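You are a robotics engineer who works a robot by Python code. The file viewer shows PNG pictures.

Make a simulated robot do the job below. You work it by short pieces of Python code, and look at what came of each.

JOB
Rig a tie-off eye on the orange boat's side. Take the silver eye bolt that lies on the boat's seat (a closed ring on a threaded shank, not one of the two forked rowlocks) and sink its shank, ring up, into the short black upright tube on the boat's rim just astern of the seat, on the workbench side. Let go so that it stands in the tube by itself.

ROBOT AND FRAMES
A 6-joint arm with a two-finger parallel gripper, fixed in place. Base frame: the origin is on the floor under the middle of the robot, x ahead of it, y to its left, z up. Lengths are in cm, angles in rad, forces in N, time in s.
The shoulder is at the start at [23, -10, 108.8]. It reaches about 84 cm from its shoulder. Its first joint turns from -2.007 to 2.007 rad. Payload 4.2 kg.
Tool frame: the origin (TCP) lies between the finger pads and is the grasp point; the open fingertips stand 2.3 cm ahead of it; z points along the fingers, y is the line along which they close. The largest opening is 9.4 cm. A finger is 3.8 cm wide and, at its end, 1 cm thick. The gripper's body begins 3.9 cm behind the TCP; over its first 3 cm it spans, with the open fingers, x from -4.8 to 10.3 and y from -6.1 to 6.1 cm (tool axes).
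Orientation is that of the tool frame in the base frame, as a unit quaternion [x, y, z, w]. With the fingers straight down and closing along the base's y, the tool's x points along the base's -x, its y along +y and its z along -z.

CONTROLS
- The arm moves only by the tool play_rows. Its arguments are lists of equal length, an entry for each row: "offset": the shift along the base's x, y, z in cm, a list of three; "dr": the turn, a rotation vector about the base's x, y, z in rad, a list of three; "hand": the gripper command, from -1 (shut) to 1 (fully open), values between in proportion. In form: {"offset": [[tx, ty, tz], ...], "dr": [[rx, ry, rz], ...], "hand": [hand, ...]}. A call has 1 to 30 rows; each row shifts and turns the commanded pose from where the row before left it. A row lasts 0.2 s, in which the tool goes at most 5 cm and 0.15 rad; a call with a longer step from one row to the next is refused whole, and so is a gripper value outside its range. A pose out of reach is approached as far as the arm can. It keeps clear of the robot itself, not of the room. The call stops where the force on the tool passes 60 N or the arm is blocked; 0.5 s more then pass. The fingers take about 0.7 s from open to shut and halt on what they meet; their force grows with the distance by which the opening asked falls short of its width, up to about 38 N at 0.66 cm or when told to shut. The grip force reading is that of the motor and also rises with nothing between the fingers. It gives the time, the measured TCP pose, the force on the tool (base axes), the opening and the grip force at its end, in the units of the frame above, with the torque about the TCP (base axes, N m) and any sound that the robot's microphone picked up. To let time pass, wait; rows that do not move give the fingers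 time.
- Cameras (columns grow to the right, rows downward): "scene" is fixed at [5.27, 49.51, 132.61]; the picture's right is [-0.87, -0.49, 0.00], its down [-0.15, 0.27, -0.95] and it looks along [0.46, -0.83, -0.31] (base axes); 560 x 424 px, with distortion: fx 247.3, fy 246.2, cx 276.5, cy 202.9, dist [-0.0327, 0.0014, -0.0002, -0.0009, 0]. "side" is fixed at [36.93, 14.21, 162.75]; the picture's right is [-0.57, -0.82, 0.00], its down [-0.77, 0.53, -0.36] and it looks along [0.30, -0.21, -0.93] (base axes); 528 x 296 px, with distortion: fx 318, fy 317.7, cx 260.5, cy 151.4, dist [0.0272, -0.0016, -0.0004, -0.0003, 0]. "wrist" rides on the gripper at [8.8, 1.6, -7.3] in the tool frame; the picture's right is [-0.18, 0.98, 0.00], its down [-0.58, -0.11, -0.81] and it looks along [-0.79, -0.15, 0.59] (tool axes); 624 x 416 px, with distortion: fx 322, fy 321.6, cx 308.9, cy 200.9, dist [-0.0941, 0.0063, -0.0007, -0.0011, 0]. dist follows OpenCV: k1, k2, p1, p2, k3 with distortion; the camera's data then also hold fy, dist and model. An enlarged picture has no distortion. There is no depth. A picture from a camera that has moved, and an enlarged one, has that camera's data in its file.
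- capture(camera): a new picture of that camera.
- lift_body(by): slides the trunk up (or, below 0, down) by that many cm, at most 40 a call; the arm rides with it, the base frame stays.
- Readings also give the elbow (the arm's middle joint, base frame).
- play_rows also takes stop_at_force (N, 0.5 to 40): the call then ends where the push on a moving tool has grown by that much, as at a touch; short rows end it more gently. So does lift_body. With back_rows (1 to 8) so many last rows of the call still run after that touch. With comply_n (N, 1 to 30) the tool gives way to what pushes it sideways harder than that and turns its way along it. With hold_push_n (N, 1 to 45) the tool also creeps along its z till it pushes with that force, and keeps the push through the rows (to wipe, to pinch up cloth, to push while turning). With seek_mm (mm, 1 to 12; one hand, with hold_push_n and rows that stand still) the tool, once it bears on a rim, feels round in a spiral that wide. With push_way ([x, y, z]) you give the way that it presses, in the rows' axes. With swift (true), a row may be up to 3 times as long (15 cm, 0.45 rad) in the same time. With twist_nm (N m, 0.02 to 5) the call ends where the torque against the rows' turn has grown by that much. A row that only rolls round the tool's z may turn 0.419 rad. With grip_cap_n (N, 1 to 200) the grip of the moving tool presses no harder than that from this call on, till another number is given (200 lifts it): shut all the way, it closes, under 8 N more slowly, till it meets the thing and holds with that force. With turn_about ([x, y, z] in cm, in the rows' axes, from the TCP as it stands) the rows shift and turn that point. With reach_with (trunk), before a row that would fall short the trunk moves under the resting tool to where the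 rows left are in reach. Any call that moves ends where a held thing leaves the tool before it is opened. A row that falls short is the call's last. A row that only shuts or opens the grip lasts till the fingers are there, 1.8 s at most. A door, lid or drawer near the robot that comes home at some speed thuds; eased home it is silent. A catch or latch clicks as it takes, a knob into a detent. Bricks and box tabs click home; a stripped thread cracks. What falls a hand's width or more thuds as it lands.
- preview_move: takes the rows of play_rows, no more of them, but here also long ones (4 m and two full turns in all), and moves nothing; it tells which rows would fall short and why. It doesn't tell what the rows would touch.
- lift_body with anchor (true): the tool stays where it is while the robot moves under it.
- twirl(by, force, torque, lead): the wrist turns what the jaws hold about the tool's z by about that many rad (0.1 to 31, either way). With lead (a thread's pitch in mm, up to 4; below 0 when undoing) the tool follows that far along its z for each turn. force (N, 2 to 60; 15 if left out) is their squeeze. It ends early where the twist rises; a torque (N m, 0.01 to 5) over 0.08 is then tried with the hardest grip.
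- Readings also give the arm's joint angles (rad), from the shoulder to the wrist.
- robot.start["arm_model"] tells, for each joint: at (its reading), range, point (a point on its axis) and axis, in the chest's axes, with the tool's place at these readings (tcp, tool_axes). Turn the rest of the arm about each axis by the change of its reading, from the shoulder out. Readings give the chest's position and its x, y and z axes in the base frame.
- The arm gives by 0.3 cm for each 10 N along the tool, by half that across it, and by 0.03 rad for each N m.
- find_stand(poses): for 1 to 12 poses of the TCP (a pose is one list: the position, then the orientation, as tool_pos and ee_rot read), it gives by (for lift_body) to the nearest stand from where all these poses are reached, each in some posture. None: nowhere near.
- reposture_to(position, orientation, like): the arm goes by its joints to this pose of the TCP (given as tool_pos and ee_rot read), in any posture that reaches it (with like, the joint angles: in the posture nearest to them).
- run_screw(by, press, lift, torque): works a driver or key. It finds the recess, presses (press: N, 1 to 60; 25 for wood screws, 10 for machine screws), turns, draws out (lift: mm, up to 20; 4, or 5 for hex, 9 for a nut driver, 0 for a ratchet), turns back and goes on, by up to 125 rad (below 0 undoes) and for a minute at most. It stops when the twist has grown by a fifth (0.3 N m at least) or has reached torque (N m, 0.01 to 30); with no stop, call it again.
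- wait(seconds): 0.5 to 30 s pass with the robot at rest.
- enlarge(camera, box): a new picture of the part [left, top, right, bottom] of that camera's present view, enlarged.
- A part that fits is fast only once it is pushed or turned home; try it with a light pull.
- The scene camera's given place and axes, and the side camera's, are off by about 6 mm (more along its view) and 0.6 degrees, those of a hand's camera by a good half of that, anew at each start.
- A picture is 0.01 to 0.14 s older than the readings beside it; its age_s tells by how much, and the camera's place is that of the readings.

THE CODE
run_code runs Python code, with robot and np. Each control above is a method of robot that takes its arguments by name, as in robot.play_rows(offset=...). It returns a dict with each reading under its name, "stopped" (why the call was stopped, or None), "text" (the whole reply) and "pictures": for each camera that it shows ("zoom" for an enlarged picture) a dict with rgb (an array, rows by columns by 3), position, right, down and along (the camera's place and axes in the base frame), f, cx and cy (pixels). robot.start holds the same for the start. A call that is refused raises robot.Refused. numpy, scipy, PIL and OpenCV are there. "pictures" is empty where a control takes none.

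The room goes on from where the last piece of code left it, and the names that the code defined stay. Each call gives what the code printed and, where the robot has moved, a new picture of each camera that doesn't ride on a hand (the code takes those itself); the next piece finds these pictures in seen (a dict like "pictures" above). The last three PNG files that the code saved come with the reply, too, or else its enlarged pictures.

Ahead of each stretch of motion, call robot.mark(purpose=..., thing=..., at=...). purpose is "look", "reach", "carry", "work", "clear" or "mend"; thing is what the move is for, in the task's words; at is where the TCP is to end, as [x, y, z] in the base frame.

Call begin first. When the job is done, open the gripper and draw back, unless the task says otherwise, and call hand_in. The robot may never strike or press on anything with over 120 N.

Request:
begin()

```text
The code runs in /workdir/runs/start0.
t: 0.0
tool_pos: [56.27, -21.68, 106.59]
ee_rot: [0.0, 1.0, 0.0, 0.0]
force: [-0.3, -0.3, 0.4]
torque: [-0.02, -0.01, 0.02]
finger_gap: 9.39
grasp_force: 0.1
joint angles: [0.339, 0.183, 0.0, 2.129, 0.0, 0.829, -0.339]
elbow: [32.29, -12.96, 142.65]
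trunk travel left (down, up): [-68.3, 30.7]
chest position: [23.01, 0.03, 108.73]
chest axes: [[1.0, 0.0002, 0.0], [-0.0002, 1.0, 0.0001], [0.0, -0.0001, 1.0]]
at 0 s; pictures: scene, side
```

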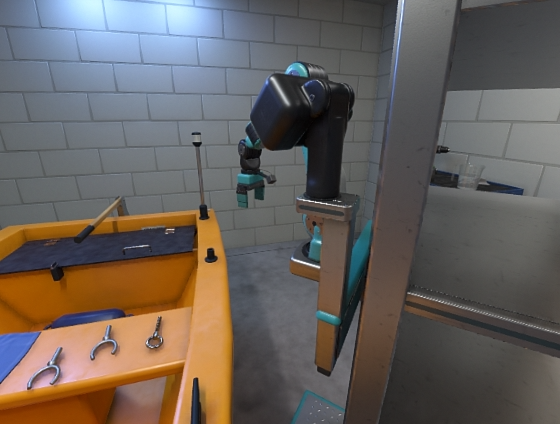

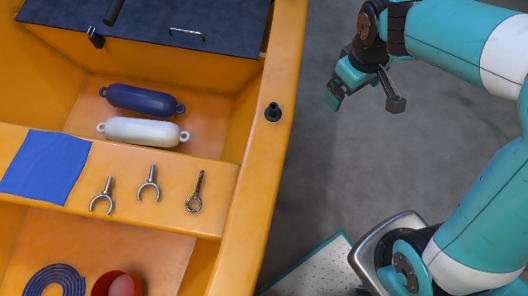

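```python
from PIL import Image
print(robot.start.keys())
print(robot.start['arm_model'])
for k,v in robot.start['pictures'].items():
    print(k,{a:(b if a!='rgb' else b.shape) for a,b in v.items()})
def save(p,name,scale=1):
    im=Image.fromarray(p['rgb'] if isinstance(p,dict) else p)
    if scale!=1: im=im.resize((int(im.width*scale),int(im.height*scale)),Image.LANCZOS)
    im.save(name)
Z={}
Z['side_bolt']=robot.enlarge(camera='side',box=[165,160,225,220])['pictures']['zoom']
Z['side_tube']=robot.enlarge(camera='side',box=[248,88,298,138])['pictures']['zoom']
w=robot.capture(camera='wrist')
print(w['text'])
W0=w['pictures']['wrist']
for k,v in Z.items():
    print(k,{a:(b if a!='rgb' else b.shape) for a,b in v.items()})
    save(v,k+'.png')
save(W0,'w0.png')
```

```text
dict_keys(['stopped', 'text', 't', 'tool_pos', 'ee_rot', 'force', 'torque', 'finger_gap', 'grasp_force', 'joint angles', 'elbow', 'trunk travel left (down, up)', 'chest position', 'chest axes', 'pictures', 'arm_model'])
{'at': [0.33842, 0.18256, 0.0, 2.13017, 0.0, 0.82903, -0.33842], 'range': [[-1.95477, 1.95477], [-0.31416, 2.70526], [0.0, 0.0], [0.03491, 2.56563], [-1.46608, 1.46608], [-2.00713, 2.00713], [-3.00197, 3.00197]], 'point': [[0.0, -9.99, -9.99], [-0.01, -9.99, 0.01], [1.79, -10.62, 10.33], [9.37, -13.29, 33.75], [27.98, -19.84, 20.62], [33.27, -21.7, 15.48], [33.27, -21.7, 8.48]], 'axis': [[0.0, -0.0001, -1.0], [0.3319, 0.9433, -0.0001], [0.0, 0.0, 0.0], [0.3319, 0.9433, -0.0001], [-0.6373, 0.2242, -0.7373], [0.3319, 0.9433, 0.0], [0.0, 0.0, -1.0]], 'slides': [False, False, False, False, False, False, False], 'tcp': [33.27, -21.7, -2.22], 'tool_axes': [[-1.0, -0.0002, 0.0], [-0.0002, 1.0, 0.0], [0.0, 0.0, -1.0]]}
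scene {'position': array([  5.27,  49.51, 132.61]), 'right': array([-0.8726, -0.4884,  0.    ]), 'down': array([-0.1504,  0.2688, -0.9514]), 'along': array([ 0.4646, -0.8302, -0.308 ]), 'f': 247.3, 'cx': 276.5, 'cy': 202.9, 'fy': 246.2, 'dist': array([-0.0327,  0.0014, -0.0002, -0.0009,  0.    ]), 'model': 'radial', 'age_s': 0.045, 'rgb': (424, 560, 3)}
wrist {'position': array([ 47.39, -20.22, 113.71]), 'right': array([ 1.829e-01,  9.832e-01, -4.000e-04]), 'down': array([ 0.582, -0.108,  0.806]), 'along': array([ 0.7924, -0.1475, -0.5919]), 'f': 322.0, 'cx': 308.9, 'cy': 200.9, 'fy': 321.6, 'dist': array([-0.0941,  0.0063, -0.0007, -0.0011,  0.    ]), 'model': 'radial', 'age_s': 0.018, 'rgb': (416, 624, 3)}
side {'position': array([ 36.93,  14.21, 162.75]), 'right': array([-0.569 , -0.8224,  0.    ]), 'down': array([-0.7658,  0.5299, -0.3643]), 'along': array([ 0.2996, -0.2073, -0.9313]), 'f': 318.0, 'cx': 260.5, 'cy': 151.4, 'fy': 317.7, 'dist': array([ 0.0272, -0.0016, -0.0004, -0.0003,  0.    ]), 'model': 'radial', 'age_s': 0.107, 'rgb': (296, 528, 3)}
taken
side_bolt {'position': array([ 36.93,  14.21, 162.75]), 'right': array([-0.569 , -0.8224,  0.    ]), 'down': array([-0.7658,  0.5299, -0.3643]), 'along': array([ 0.2996, -0.2073, -0.9313]), 'f': 1571.0, 'cx': 586.7, 'cy': -42.8, 'age_s': 0.107, 'rgb': (296, 528, 3)}
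side_tube {'position': array([ 36.93,  14.21, 162.75]), 'right': array([-0.569 , -0.8224,  0.    ]), 'down': array([-0.7658,  0.5299, -0.3643]), 'along': array([ 0.2996, -0.2073, -0.9313]), 'f': 1883.7, 'cx': 189.9, 'cy': 375.5, 'age_s': 0.107, 'rgb': (296, 528, 3)}
at 0 s; pictures: side_bolt.png, side_tube.png, w0.png
```

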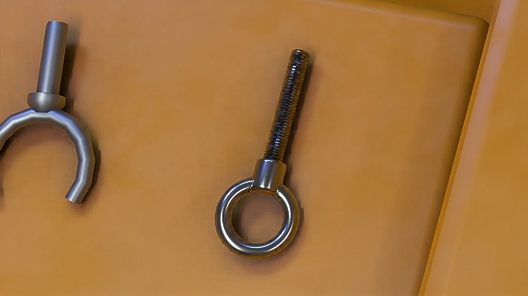

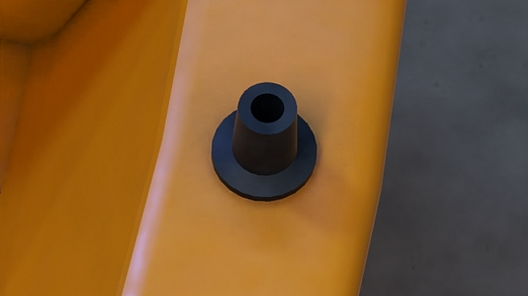

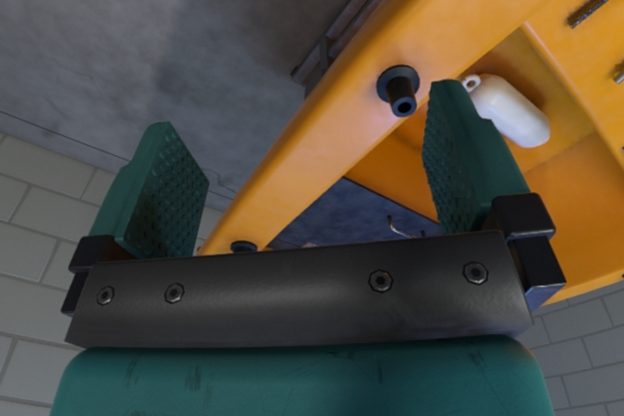

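```python
Z['scene_bolt']=robot.enlarge(camera='scene',box=[125,305,185,360])['pictures']['zoom']
Z['scene_tube']=robot.enlarge(camera='scene',box=[185,235,235,275])['pictures']['zoom']
Z['w0_tube']=robot.enlarge(camera='wrist',box=[355,55,445,125])['pictures']['zoom']
for k in ['scene_bolt','scene_tube','w0_tube']:
    v=Z[k]
    print(k,{a:(b if a!='rgb' else b.shape) for a,b in v.items()})
    save(v,k+'.png',2)
```

```text
scene_bolt {'position': array([  5.27,  49.51, 132.61]), 'right': array([-0.8726, -0.4884,  0.    ]), 'down': array([-0.1504,  0.2688, -0.9514]), 'along': array([ 0.4646, -0.8302, -0.308 ]), 'f': 1780.5, 'cx': 1171.0, 'cy': -745.8, 'age_s': 0.045, 'rgb': (420, 560, 3)}
scene_tube {'position': array([  5.27,  49.51, 132.61]), 'right': array([-0.8726, -0.4884,  0.    ]), 'down': array([-0.1504,  0.2688, -0.9514]), 'along': array([ 0.4646, -0.8302, -0.308 ]), 'f': 2554.4, 'cx': 970.0, 'cy': -333.1, 'age_s': 0.045, 'rgb': (420, 560, 3)}
w0_tube {'position': array([ 47.39, -20.22, 113.71]), 'right': array([ 1.829e-01,  9.832e-01, -4.000e-04]), 'down': array([ 0.582, -0.108,  0.806]), 'along': array([ 0.7924, -0.1475, -0.5919]), 'f': 1769.7, 'cx': -205.2, 'cy': 834.3, 'age_s': 0.018, 'rgb': (414, 624, 3)}
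at 0 s; pictures: scene_bolt.png, scene_tube.png, w0_tube.png
```

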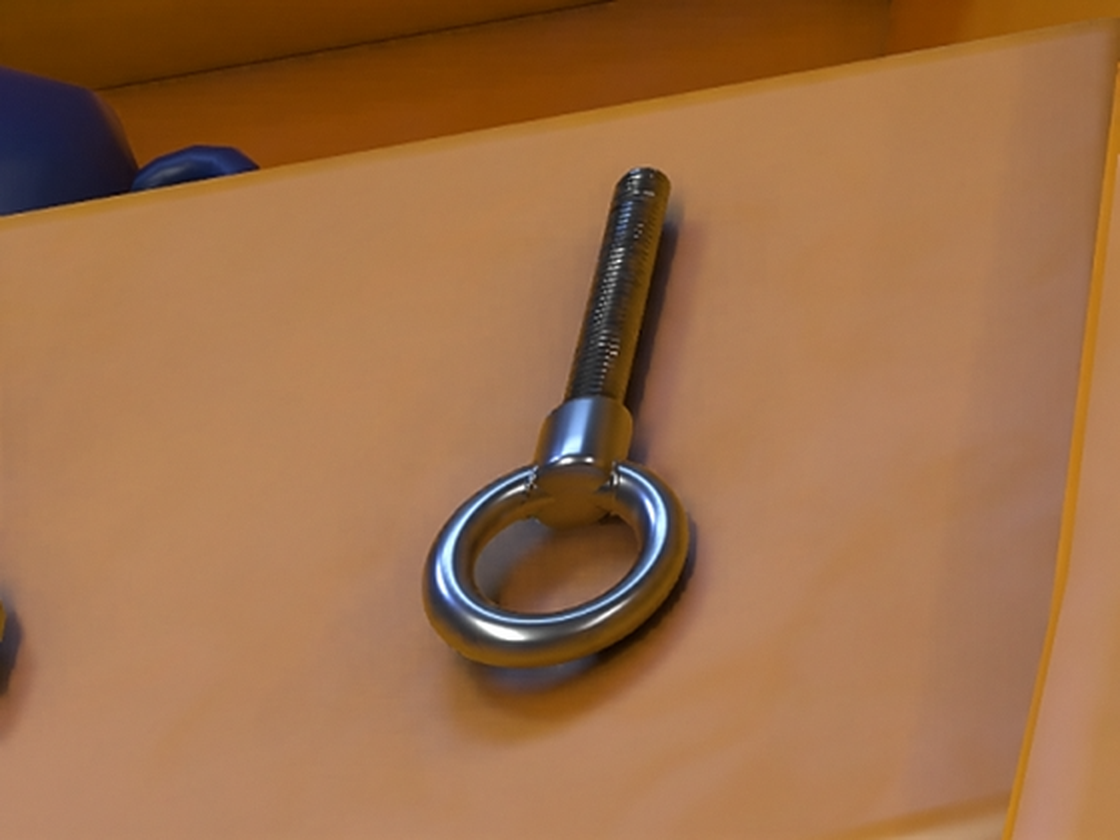

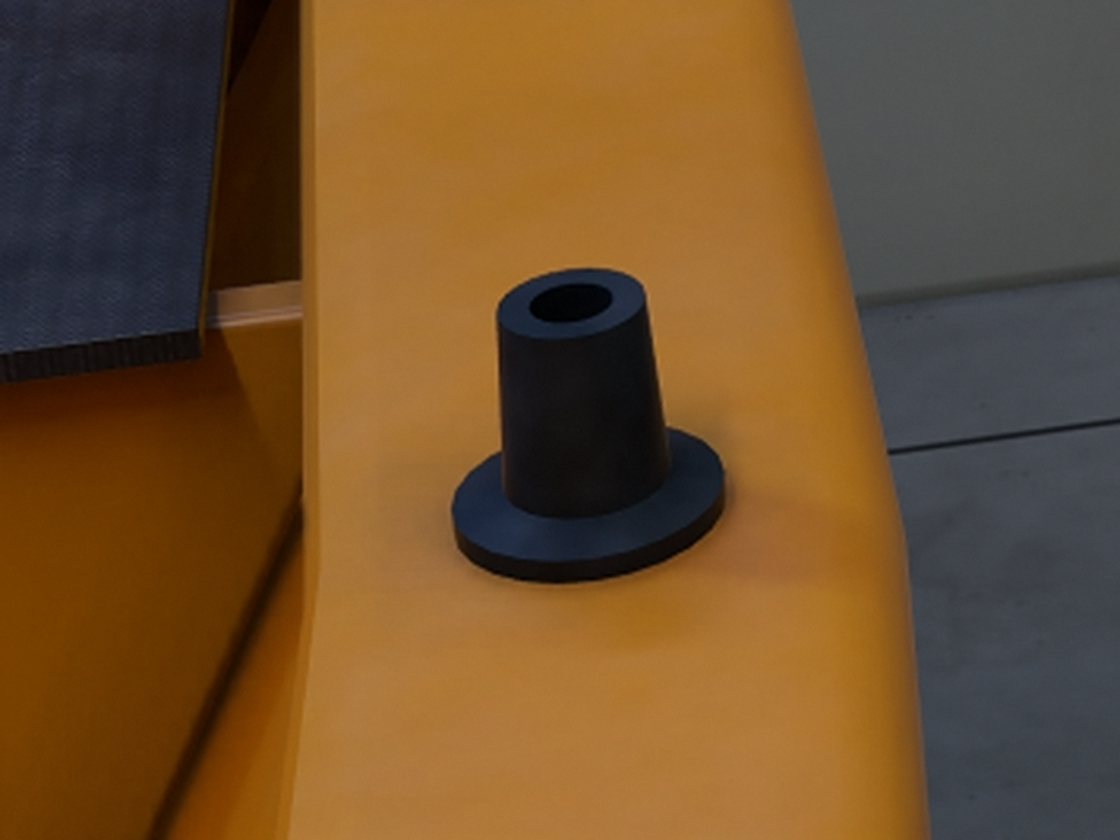

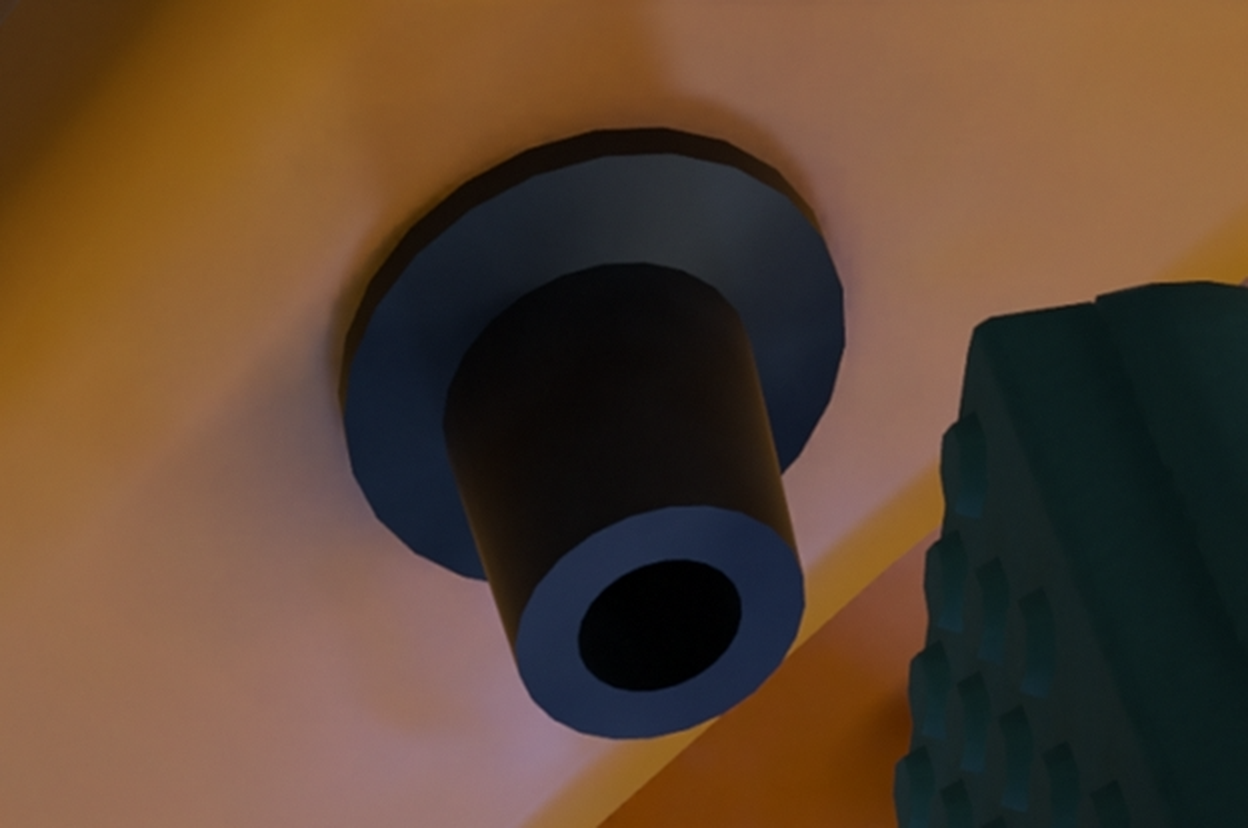

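```python
import cv2
from scipy.spatial.transform import Rotation as Rot
np.set_printoptions(precision=3,suppress=True)
def ray(p,u,v):
    if 'dist' in p:
        K=np.array([[p['f'],0,p['cx']],[0,p.get('fy',p['f']),p['cy']],[0,0,1.]])
        xy=cv2.undistortPoints(np.array([[[u,v]]],float),K,np.array(p['dist'],float))[0,0]
    else:
        xy=((u-p['cx'])/p['f'],(v-p['cy'])/p.get('fy',p['f']))
    d=xy[0]*np.array(p['right'])+xy[1]*np.array(p['down'])+np.array(p['along'])
    return np.array(p['position'],float),d/np.linalg.norm(d)
def proj(p,X):
    X=np.atleast_2d(X)-p['position']
    c=np.stack([X@p['right'],X@p['down'],X@p['along']],1)
    K=np.array([[p['f'],0,p['cx']],[0,p.get('fy',p['f']),p['cy']],[0,0,1.]])
    uv,_=cv2.projectPoints(c,np.zeros(3),np.zeros(3),K,np.array(p.get('dist',np.zeros(5)),float))
    return uv[:,0]
def tri(rs):
    A=np.zeros((3,3));b=np.zeros(3)
    for o,d in rs:
        M=np.eye(3)-np.outer(d,d);A+=M;b+=M@o
    X=np.linalg.solve(A,b)
    return X,[np.linalg.norm(np.cross(X-o,d)) for o,d in rs],[np.linalg.norm(X-o) for o,d in rs]
def onz(r,z):
    o,d=r; return o+d*(z-o[2])/d[2]
rs=[ray(Z['side_tube'],267,108),ray(Z['scene_tube'],571/2,302/2),ray(Z['w0_tube'],660/2,625/2)]
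print('tube',tri(rs)); print(tri(rs[:2]),tri(rs[1:]),tri([rs[0],rs[2]]))
rs=[ray(Z['side_tube'],264,152),ray(Z['scene_tube'],588/2,494/2),ray(Z['w0_tube'],595/2,368/2)]
print('flange',tri(rs))
print('ring',tri([ray(Z['side_bolt'],257,217),ray(Z['scene_bolt'],556/2,560/2)]))
print('tip',tri([ray(Z['side_bolt'],300.5,53),ray(Z['scene_bolt'],644/2,188/2)]))
print('collar front',tri([ray(Z['side_bolt'],271.5,165),ray(Z['scene_bolt'],590/2,430/2)]))
Z['w0_bolt']=robot.enlarge(camera='wrist',box=[540,0,624,56])['pictures']['zoom']
save(Z['w0_bolt'],'a.png',2)
save(Z['side_bolt'],'b.png',2.5)
save(robot.start['pictures']['scene'],'c.png',2.5)
```

```text
tube (array([ 70.955, -13.892,  84.804]), [np.float64(0.12591755402697435), np.float64(0.12314937051433893), np.float64(0.007405720105292761)], [np.float64(89.5711181936563), np.float64(103.05184666064136), np.float64(37.82748255703933)])
(array([ 70.962, -13.897,  84.801]), [np.float64(0.12446083724779937), np.float64(0.12446083724781633)], [np.float64(89.57816331757785), np.float64(103.06099048287018)]) (array([ 70.848, -13.919,  84.86 ]), [np.float64(0.0420709814937505), np.float64(0.04207098149378053)], [np.float64(102.97490448314493), np.float64(37.713841262982115)]) (array([ 71.109, -13.86 ,  84.633]), [np.float64(0.02079492772241568), np.float64(0.020794927722416447)], [np.float64(89.76866100714186), np.float64(38.05929775361248)])
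flange (array([ 70.869, -13.829,  80.671]), [np.float64(0.1123185548898783), np.float64(0.09446596982292091), np.float64(0.02317237300674014)], [np.float64(93.13998401241368), np.float64(104.94175352498615), np.float64(41.03289608085469)])
ring (array([63.691, 18.917, 71.479]), [np.float64(0.21819121491517304), np.float64(0.21819121491517693)], [np.float64(95.22969269639377), np.float64(89.92189374025179)])
tip (array([70.9  , 11.63 , 71.463]), [np.float64(0.23159065245592667), np.float64(0.23159065245591864)], [np.float64(97.43640445381672), np.float64(97.37081628493965)])
collar front (array([65.84 , 16.618, 71.602]), [np.float64(0.2388331832433898), np.float64(0.23883318324338998)], [np.float64(95.65300294821682), np.float64(92.04640981495126)])
at 0 s; pictures: a.png, b.png, c.png
```

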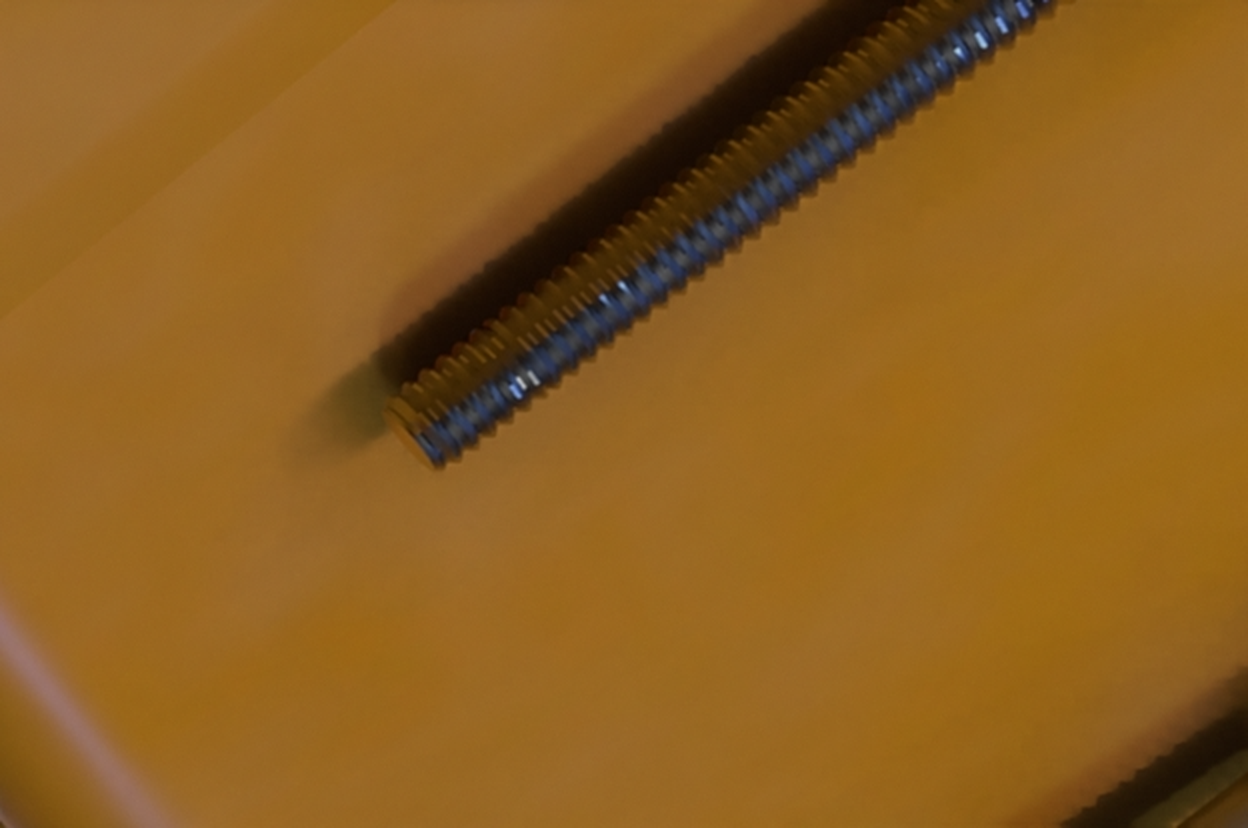

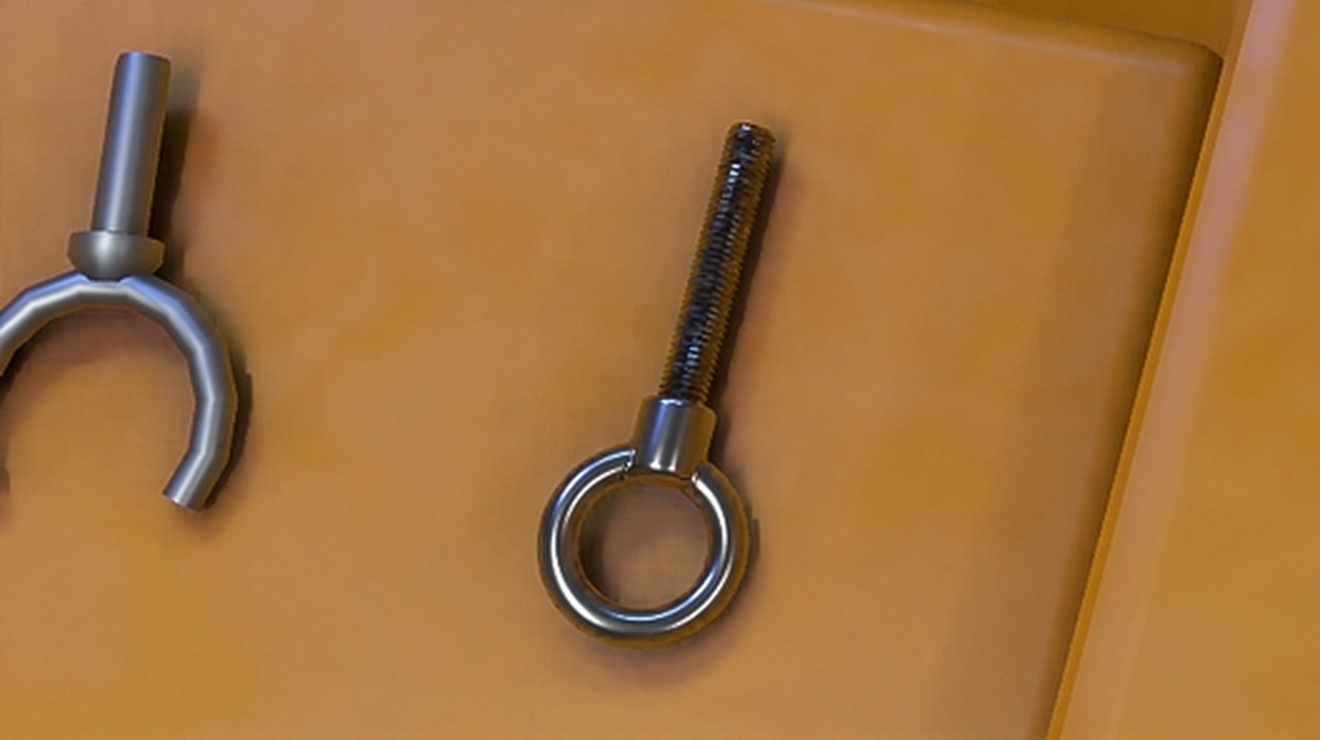

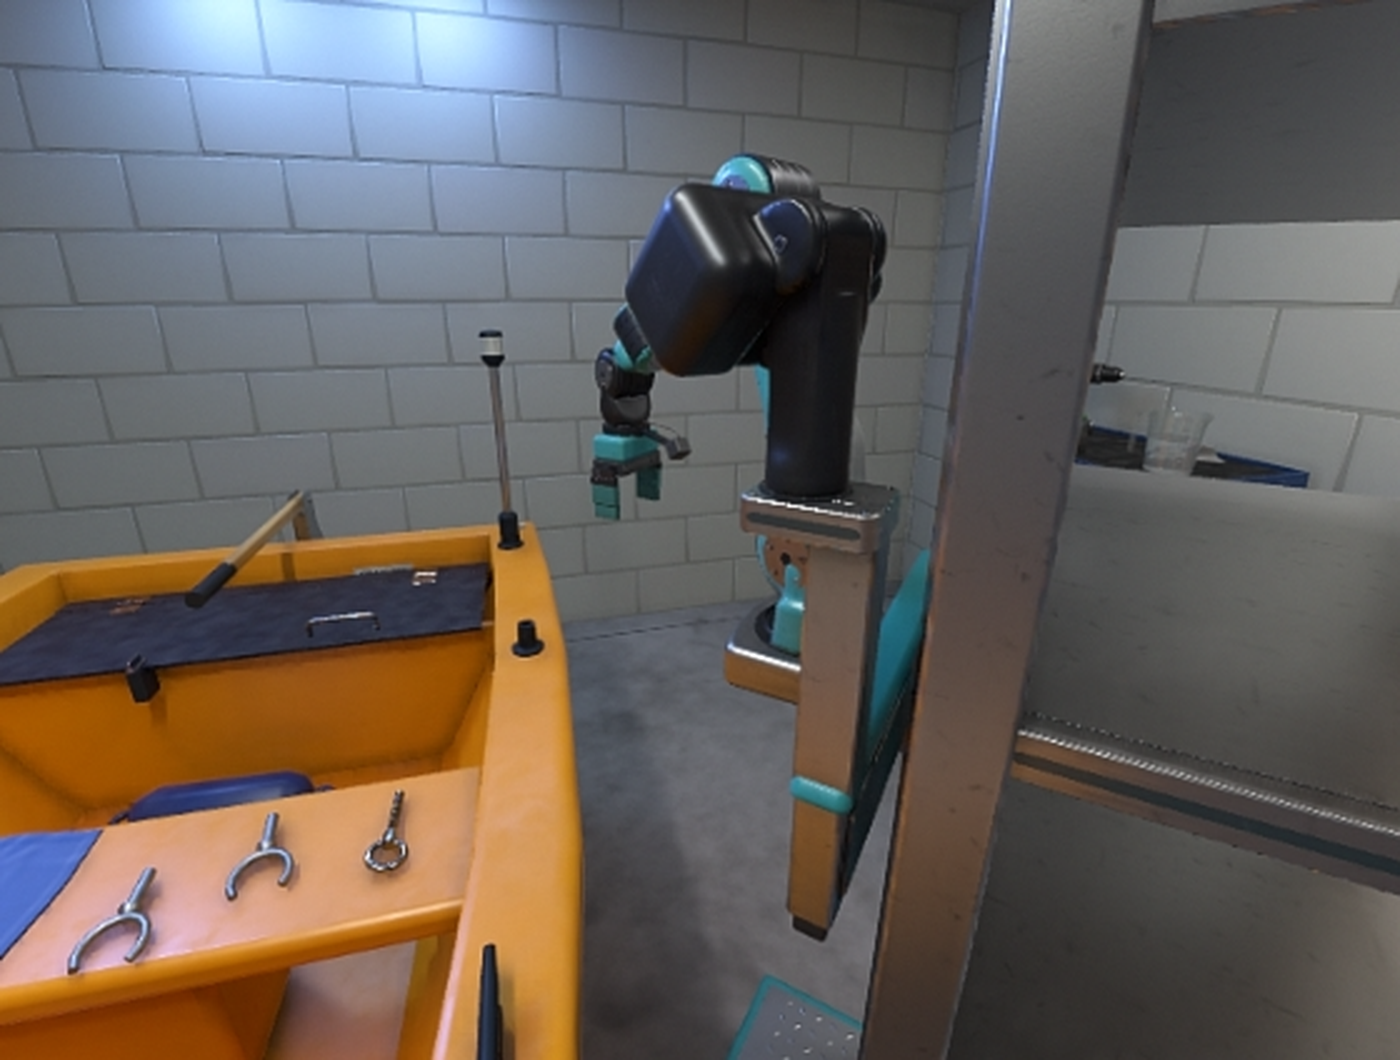

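```python
print('tip3',tri([ray(Z['side_bolt'],300.5,53),ray(Z['scene_bolt'],644/2,188/2),ray(Z['w0_bolt'],411/2,436/2)]))
Z['scene_f']=robot.enlarge(camera='scene',box=[222,160,292,215])['pictures']['zoom']
Z['side_f']=robot.enlarge(camera='side',box=[310,45,420,120])['pictures']['zoom']
Z['w_f']=robot.enlarge(camera='wrist',box=[60,110,260,270])['pictures']['zoom']
save(Z['scene_f'],'a.png',2);save(Z['side_f'],'b.png',2);save(Z['w_f'],'c.png',2)
```

```text
tip3 (array([71.074, 11.547, 71.253]), [np.float64(0.25769815268573415), np.float64(0.2382415874540975), np.float64(0.08364419023953445)], [np.float64(97.69624549028028), np.float64(97.65232221963198), np.float64(58.074380036992004)])
at 0 s; pictures: a.png, b.png, c.png
```

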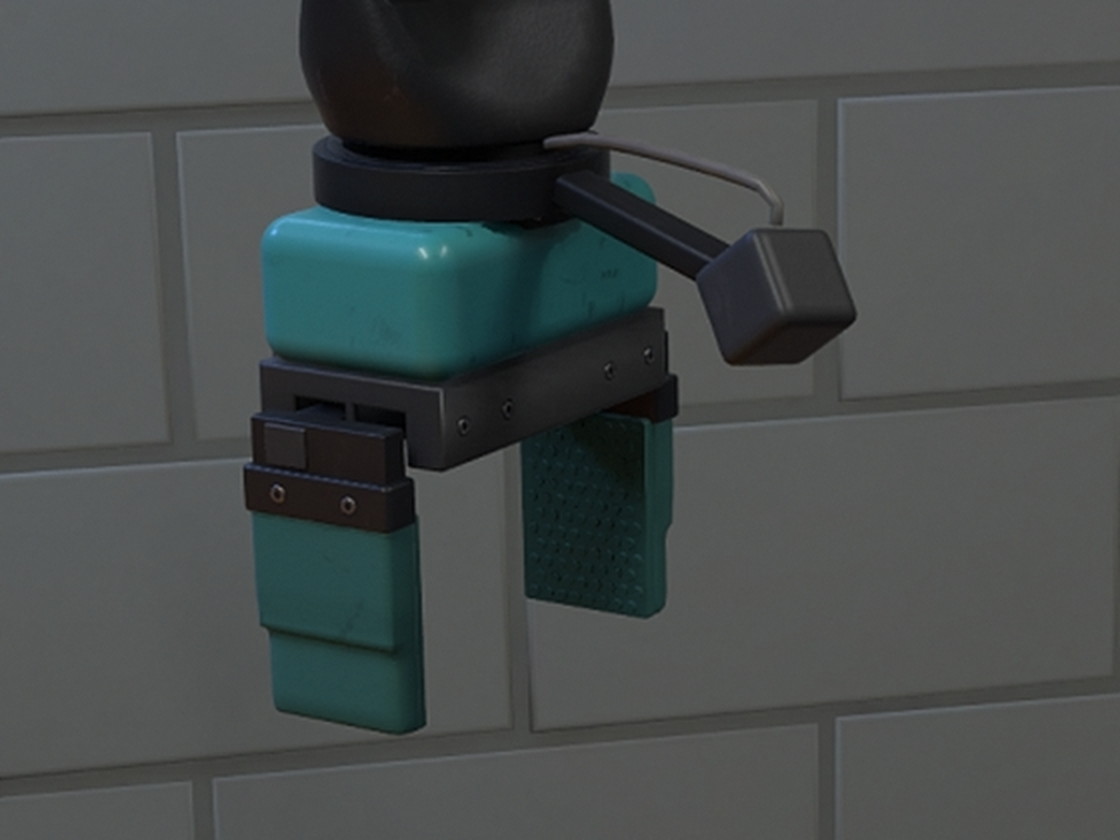

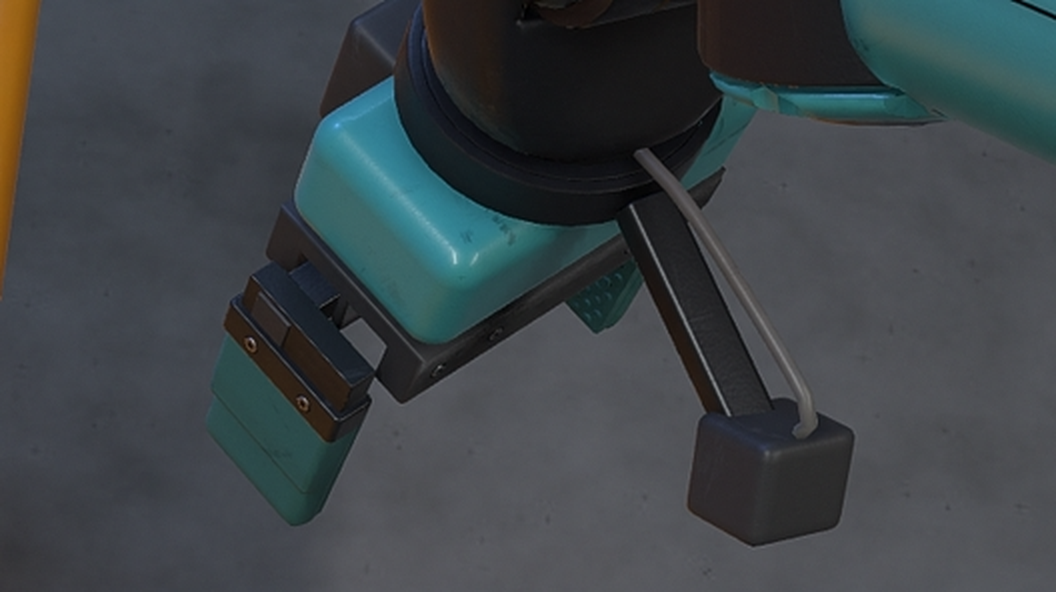

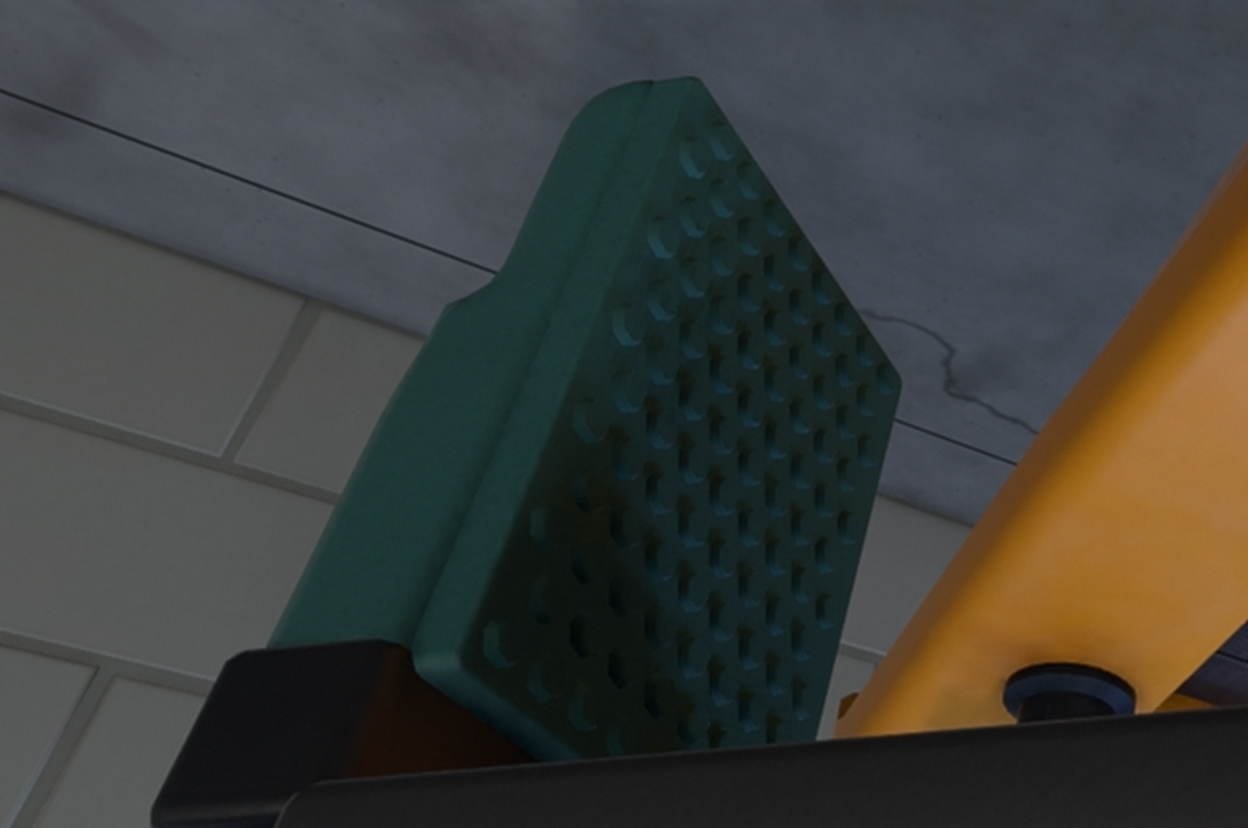

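```python
from scipy.optimize import least_squares
AM=robot.start['arm_model']
q0=np.array(AM['at']);RG=np.array(AM['range']);PT=np.array(AM['point']);AX=np.array(AM['axis'])
chest0=np.array(robot.start['chest position'])
idx=[0,1,3,4,5,6]
def fk(q,dz=0,allp=False):
    R=np.eye(3);t=np.zeros(3);pts=[]
    for i in idx:
        pts.append(R@PT[i]+t+chest0+[0,0,dz])
        Ri=Rot.from_rotvec(AX[i]/np.linalg.norm(AX[i])*(q[i]-q0[i])).as_matrix()
        t=t+R@(PT[i]-Ri@PT[i]);R=R@Ri
    p=R@np.array(AM['tcp'])+t+chest0+[0,0,dz]
    Rt=R@np.array(AM['tool_axes']).T
    return (p,Rt,pts) if allp else (p,Rt)
def ik(p,R,qs,dz=0):
    def f(x):
        q=np.zeros(7);q[idx]=x
        pp,RR=fk(q,dz)
        return np.r_[pp-p,30*Rot.from_matrix(RR@R.T).as_rotvec()]
    s=least_squares(f,np.clip(np.array(qs)[idx],RG[idx,0]+1e-3,RG[idx,1]-1e-3),bounds=(RG[idx,0],RG[idx,1]),max_nfev=60)
    q=np.zeros(7);q[idx]=s.x
    return q,np.linalg.norm(s.fun)
S=robot.start['pictures']['side']
for n,(u,v),z in [('rim in',(241,166),80.2),('rim in',(222,238),80.2),('rim in',(260,95),80.2),('rim out',(285,166),79.5),('rim out',(265,250),79.5),('rim out',(296,110),79.5),('seat fore',(220,236),70.5),('seat fore',(100,217),70.5),('seat aft',(238,165),70.5),('rowlock',(160,192),71),('rowlock tip',(153,165),71)]:
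    print(n,onz(ray(S,u,v),z))
ring=np.array([63.8,18.87,71.35]);tip=np.array([71.05,11.56,71.3]);tube=np.array([70.96,-13.89,84.8])
d=tip-ring;d[2]=0;d/=np.linalg.norm(d);print(d)
up=np.array([0,0,1.])
def Rpick(a,s):
    z=-np.cos(a)*up+np.sin(a)*d
    x=s*(np.cos(a)*d+np.sin(a)*up)
    return np.stack([x,np.cross(z,x),z],1)
Rdown=Rot.from_rotvec(np.cross(d,-up)*np.pi/2).as_matrix()
for s in (-1,1):
  for adeg in (0,20,30,45):
    a=np.radians(adeg);R=Rpick(a,s)
    best=min([ik(ring+[0,0,2],R,[-.6,.8,0,1.6,0,.6,j7]) for j7 in (-2,0,2)],key=lambda t:t[1])
    print('s',s,'a',adeg,'pick',best)
    for yaw in range(-180,180,30):
        R2=Rot.from_rotvec(up*np.radians(yaw)).as_matrix()@Rdown@R
        best=min([ik(tube+[0,0,8],R2,[0,.8,0,1.6,0,j6,j7]) for j7 in (-2,2) for j6 in (-.6,.6)],key=lambda t:t[1])
        if best[1]<.1: print('    yaw',yaw,'z',R2[:,2],best[0])
```

```text
rim in [62.991  2.67  80.2  ]
rim in [49.75  17.107 80.2  ]
rim in [ 78.485 -14.363  80.2  ]
rim out [56.299 -7.419 79.5  ]
rim out [41.268  9.837 79.5  ]
rim out [ 68.561 -20.454  79.5  ]
seat fore [52.039 17.62  70.5  ]
seat fore [76.133 42.917 70.5  ]
seat aft [66.846  1.891 70.5  ]
rowlock [72.706 25.403 71.   ]
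rowlock tip [81.367 23.164 71.   ]
[ 0.704 -0.71   0.   ]
s -1 a 0 pick (array([-0.615,  1.204,  0.   ,  1.517,  0.   ,  0.42 ,  1.405]), np.float64(1.925777670424911e-14))
    yaw -150 z [ 0.965 -0.263  0.   ] [ 0.126  1.067  0.     2.261 -0.651 -1.803  2.504]
    yaw -120 z [0.967 0.255 0.   ] [ 0.062  1.131  0.     2.212  1.027 -1.947 -2.147]
s -1 a 20 pick (array([-0.793,  1.236,  0.   ,  1.514,  0.376,  0.371,  1.442]), np.float64(3.6789204929404785e-14))
    yaw -180 z [ 0.662 -0.667 -0.342] [-0.405  0.989  0.     2.094  1.178 -0.331 -1.763]
    yaw -150 z [ 0.907 -0.247 -0.342] [-0.223  0.945  0.     2.304  1.052 -1.038 -1.976]
    yaw -120 z [ 0.909  0.239 -0.342] [ 0.463  0.967  0.     2.263 -1.149 -0.823  1.828]
    yaw -90 z [ 0.667  0.662 -0.342] [ 0.589  1.008  0.     1.996 -1.194 -0.139  1.771]
    yaw -60 z [ 0.247  0.907 -0.342] [ 0.586  1.146  0.     1.553 -1.369  0.426  1.913]
    yaw 150 z [ 0.239 -0.909 -0.342] [-0.433  1.091  0.     1.706  1.29   0.273 -1.846]
s -1 a 30 pick (array([-0.876,  1.287,  0.   ,  1.473,  0.564,  0.375,  1.452]), np.float64(1.3815314906372224e-14))
    yaw -180 z [ 0.61  -0.615 -0.5  ] [-0.351  0.872  0.     2.105  0.959 -0.278 -1.941]
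    yaw -150 z [ 0.836 -0.228 -0.5  ] [-0.118  0.771  0.     2.294  0.525 -0.866 -2.526]
    yaw -120 z [ 0.837  0.221 -0.5  ] [ 0.386  0.809  0.     2.257 -0.757 -0.712  2.23 ]
    yaw -90 z [ 0.615  0.61  -0.5  ] [ 0.54   0.899  0.     2.017 -1.003 -0.097  1.892]
    yaw -60 z [ 0.228  0.836 -0.5  ] [ 0.551  1.039  0.     1.629 -1.189  0.461  1.877]
    yaw 150 z [ 0.221 -0.837 -0.5  ] [-0.394  0.988  0.     1.759  1.119  0.305 -1.858]
s -1 a 45 pick (array([-0.984,  1.407,  0.   ,  1.352,  0.855,  0.408,  1.426]), np.float64(2.5797131062982948e-14))
    yaw -180 z [ 0.498 -0.502 -0.707] [-0.244  0.742  0.     2.075  0.658 -0.118 -2.18 ]
    yaw -150 z [ 0.682 -0.186 -0.707] [-0.032  0.66   0.     2.22   0.237 -0.489 -2.814]
    yaw -120 z [ 0.684  0.18  -0.707] [ 0.278  0.68   0.     2.193 -0.404 -0.409  2.576]
    yaw -90 z [ 0.502  0.498 -0.707] [ 0.439  0.773  0.     2.006 -0.726  0.024  2.07 ]
    yaw -60 z [ 0.186  0.682 -0.707] [ 0.471  0.9    0.     1.709 -0.912  0.505  1.843]
    yaw -30 z [-0.18   0.684 -0.707] [ 0.437  1.083  0.     1.306 -1.206  0.95   1.837]
    yaw 120 z [-0.186 -0.682 -0.707] [-0.288  1.018  0.     1.445  1.086  0.823 -1.8  ]
    yaw 150 z [ 0.18  -0.684 -0.707] [-0.307  0.858  0.     1.806  0.857  0.364 -1.891]
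s 1 a 0 pick (array([-0.615,  1.204,  0.   ,  1.517,  0.   ,  0.42 , -1.737]), np.float64(3.857536168494378e-14))
    yaw -150 z [ 0.965 -0.263  0.   ] [ 0.126  1.067  0.     2.261 -0.651 -1.803 -0.638]
    yaw -120 z [0.967 0.255 0.   ] [ 0.062  1.131  0.     2.212  1.027 -1.947  0.994]
s 1 a 20 pick (array([-0.793,  1.236,  0.   ,  1.514,  0.376,  0.371, -1.7  ]), np.float64(3.515690322206135e-14))
    yaw -180 z [ 0.662 -0.667 -0.342] [-0.405  0.989  0.     2.094  1.178 -0.331  1.379]
    yaw -150 z [ 0.907 -0.247 -0.342] [-0.223  0.945  0.     2.304  1.052 -1.038  1.166]
    yaw -120 z [ 0.909  0.239 -0.342] [ 0.463  0.967  0.     2.263 -1.149 -0.823 -1.313]
    yaw -90 z [ 0.667  0.662 -0.342] [ 0.589  1.008  0.     1.996 -1.194 -0.139 -1.371]
    yaw -60 z [ 0.247  0.907 -0.342] [ 0.586  1.146  0.     1.553 -1.369  0.426 -1.228]
    yaw 150 z [ 0.239 -0.909 -0.342] [-0.433  1.091  0.     1.706  1.29   0.273  1.296]
s 1 a 30 pick (array([-0.876,  1.287,  0.   ,  1.473,  0.564,  0.375, -1.689]), np.float64(2.706954293874667e-14))
    yaw -180 z [ 0.61  -0.615 -0.5  ] [-0.351  0.872  0.     2.105  0.959 -0.278  1.2  ]
    yaw -150 z [ 0.836 -0.228 -0.5  ] [-0.118  0.771  0.     2.294  0.525 -0.866  0.615]
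    yaw -120 z [ 0.837  0.221 -0.5  ] [ 0.386  0.809  0.     2.257 -0.757 -0.712 -0.911]
    yaw -90 z [ 0.615  0.61  -0.5  ] [ 0.54   0.899  0.     2.017 -1.003 -0.097 -1.249]
    yaw -60 z [ 0.228  0.836 -0.5  ] [ 0.551  1.039  0.     1.629 -1.189  0.461 -1.264]
    yaw 150 z [ 0.221 -0.837 -0.5  ] [-0.394  0.988  0.     1.759  1.119  0.305  1.284]
s 1 a 45 pick (array([-0.984,  1.407,  0.   ,  1.352,  0.855,  0.408, -1.716]), np.float64(5.166602417579659e-15))
    yaw -180 z [ 0.498 -0.502 -0.707] [-0.244  0.742  0.     2.075  0.658 -0.118  0.962]
    yaw -150 z [ 0.682 -0.186 -0.707] [-0.032  0.66   0.     2.22   0.237 -0.489  0.327]
    yaw -120 z [ 0.684  0.18  -0.707] [ 0.278  0.68   0.     2.193 -0.404 -0.409 -0.566]
    yaw -90 z [ 0.502  0.498 -0.707] [ 0.439  0.773  0.     2.006 -0.726  0.024 -1.072]
    yaw -60 z [ 0.186  0.682 -0.707] [ 0.471  0.9    0.     1.709 -0.912  0.505 -1.299]
    yaw -30 z [-0.18   0.684 -0.707] [ 0.437  1.083  0.     1.306 -1.206  0.95  -1.305]
    yaw 30 z [-0.682  0.186 -0.707] [0.038 1.191 0.    0.961 0.706 1.82  2.614]
    yaw 60 z [-0.684 -0.18  -0.707] [ 0.116  1.231  0.     0.898 -0.95   1.893 -2.486]
    yaw 120 z [-0.186 -0.682 -0.707] [-0.288  1.018  0.     1.445  1.086  0.823  1.342]
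    yaw 150 z [ 0.18  -0.684 -0.707] [-0.307  0.858  0.     1.806  0.857  0.364  1.251]
at 0 s; pictures: none, as the robot has not moved
```

```python
from scipy.spatial.transform import Slerp
cmd={'p':np.array(robot.start['tool_pos'],float),'R':Rot.from_quat(robot.start['ee_rot']).as_matrix(),'h':1.0}
def rows_from(Ps,Rs,Hs):
    p=cmd['p'];R=cmd['R'];off=[];dr=[]
    for P,Q in zip(Ps,Rs):
        off.append((P-p).tolist());dr.append(Rot.from_matrix(Q@R.T).as_rotvec().tolist());p=P;R=Q
    return dict(offset=off,dr=dr,hand=[float(h) for h in Hs])
def bez(C,t):
    C=[np.array(c,float) for c in C]
    while len(C)>1: C=[(1-t)*a+t*b for a,b in zip(C[:-1],C[1:])]
    return C[0]
def ease(n):
    t=np.arange(1,n+1)/n
    return 3*t**2-2*t**3
def curve(C,n):
    T=np.linspace(0,1,400);P=np.array([bez(C,t) for t in T]);L=np.r_[0,np.cumsum(np.linalg.norm(np.diff(P,axis=0),axis=1))]
    return [bez(C,np.interp(s*L[-1],L,T)) for s in ease(n)]
def slerp(Ra,Rb,S):
    v=Rot.from_matrix(Rb@Ra.T).as_rotvec()
    return [Rot.from_rotvec(v*s).as_matrix()@Ra for s in S]
def check(Ps,Rs,q):
    for P,Q in zip(Ps,Rs):
        q,e=ik(P,Q,q);print(P,q,round(e,3))
def play(Ps,Rs,Hs,**k):
    r=robot.play_rows(**rows_from(Ps,Rs,Hs),**k)
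    cmd.update(p=np.array(Ps[-1]),R=Rs[-1],h=Hs[-1])
    print(r['text']);return r
a=np.radians(30);Rg=Rpick(a,-1)
ring_t=np.array([1.25,0,1.8])
Pg=ring-Rg@ring_t
Ppre=Pg+5.5*up-4.5*d
n=20
Ps=curve([cmd['p'],[57,0,105],Ppre+13*up-4*d,Ppre],n)
Rs=slerp(cmd['R'],Rg,ease(n));Hs=1-0.35*ease(n)
rw=rows_from(Ps,Rs,Hs)
print(Pg,Ppre,np.linalg.norm(rw['offset'],axis=1).max(),np.linalg.norm(rw['dr'],axis=1).max())
check(Ps,Rs,q0)
print(robot.preview_move(**rw)['text'])
```

```text
[63.929 18.74  73.534] [60.76  21.935 79.034] 4.215511009920232 0.07024278251024094
[ 56.284 -21.273 106.559] [ 0.327  0.177  0.     2.136  0.     0.825 -0.322] 0.0
[ 56.323 -20.107 106.455] [ 0.294  0.166  0.     2.155  0.002  0.806 -0.274] 0.0
[ 56.386 -18.273 106.251] [ 0.239  0.152  0.     2.183  0.008  0.775 -0.198] 0.0
[ 56.47  -15.859 105.906] [ 0.162  0.139  0.     2.215  0.02   0.734 -0.096] 0.0
[ 56.576 -12.961 105.383] [0.063 0.133 0.    2.246 0.041 0.685 0.03 ] 0.0
[ 56.702  -9.675 104.649] [-0.056  0.14   0.     2.271  0.073  0.63   0.177] 0.0
[ 56.849  -6.099 103.678] [-0.189  0.164  0.     2.284  0.115  0.574  0.339] 0.0
[ 57.021  -2.334 102.455] [-0.329  0.209  0.     2.281  0.165  0.522  0.51 ] 0.0
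[ 57.219   1.517 100.974] [-0.464  0.275  0.     2.257  0.219  0.48   0.68 ] 0.0
[57.448  5.351 99.235] [-0.588  0.359  0.     2.213  0.274  0.451  0.841] 0.0
[57.711  9.058 97.246] [-0.695  0.455  0.     2.149  0.327  0.436  0.987] 0.0
[58.014 12.526 95.023] [-0.782  0.56   0.     2.068  0.378  0.435  1.113] 0.0
[58.36  15.632 92.59 ] [-0.851  0.668  0.     1.975  0.424  0.444  1.217] 0.0
[58.752 18.246 89.993] [-0.902  0.776  0.     1.876  0.465  0.458  1.3  ] 0.0
[59.184 20.236 87.313] [-0.937  0.879  0.     1.78   0.502  0.471  1.364] 0.0
[59.639 21.506 84.698] [-0.957  0.971  0.     1.695  0.532  0.479  1.413] 0.0
[60.075 22.076 82.372] [-0.966  1.048  0.     1.63   0.555  0.48   1.448] 0.0
[60.437 22.144 80.564] [-0.968  1.103  0.     1.587  0.571  0.475  1.473] 0.0
[60.675 22.013 79.426] [-0.966  1.137  0.     1.563  0.58   0.47   1.489] 0.0
[60.76  21.935 79.034] [-0.965  1.148  0.     1.556  0.583  0.467  1.494] 0.0
every row is in reach
at 0 s; pictures: scene, side
```

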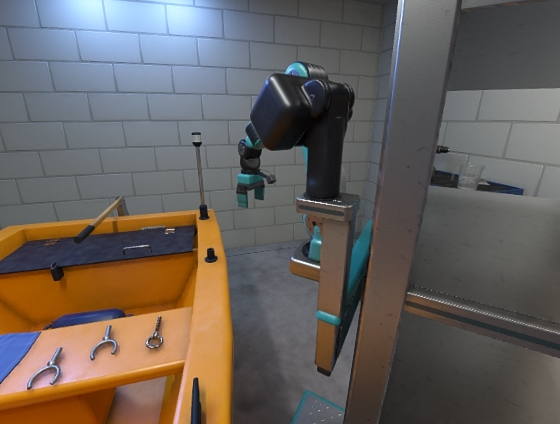

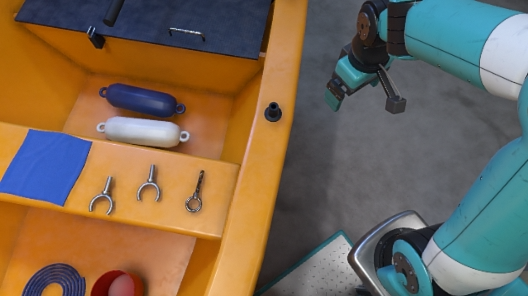

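```python
robot.mark(purpose='reach',thing='silver eye bolt',at=Pg.tolist())
r1=play(Ps,Rs,Hs)
W1=robot.capture(camera='wrist')['pictures']['wrist']
def zoom_at(cam,pic,X,w,h):
    u,v=proj(pic,X)[0];H,Wd=pic['rgb'].shape[:2]
    l=int(np.clip(u-w/2,0,Wd-w));t=int(np.clip(v-h/2,0,H-h))
    return robot.enlarge(camera=cam,box=[l,t,l+w,t+h])['pictures']['zoom']
SC=robot.start['pictures']['scene']
Z['w1_bolt']=zoom_at('wrist',W1,ring+1.5*d,210,140)
save(W1,'a.png',2);save(Z['w1_bolt'],'b.png',2)
print(proj(Z['w1_bolt'],[ring,tip])*2)
```

```text
t: 4.5
tool_pos: [60.88, 21.91, 79.09]
ee_rot: [0.37, 0.892, -0.1, 0.239]
force: [-0.2, 0.6, -0.2]
torque: [0.0, -0.02, -0.01]
finger_gap: 7.9
grasp_force: 0.1
joint angles: [-0.963, 1.148, 0.0, 1.555, 0.583, 0.464, 1.489]
elbow: [41.94, 17.65, 120.14]
joints allow a turn about the tool's z of: [1.396, -4.363]
trunk travel left (down, up): [-68.3, 30.7]
chest position: [23.01, 0.03, 108.73]
chest axes: [[1.0, 0.0, -0.0001], [0.0, 1.0, 0.0], [0.0001, 0.0, 1.0]]
[[601.476 338.016]
 [708.851 720.508]]
at 4 s; pictures: scene, side, a.png, b.png
```

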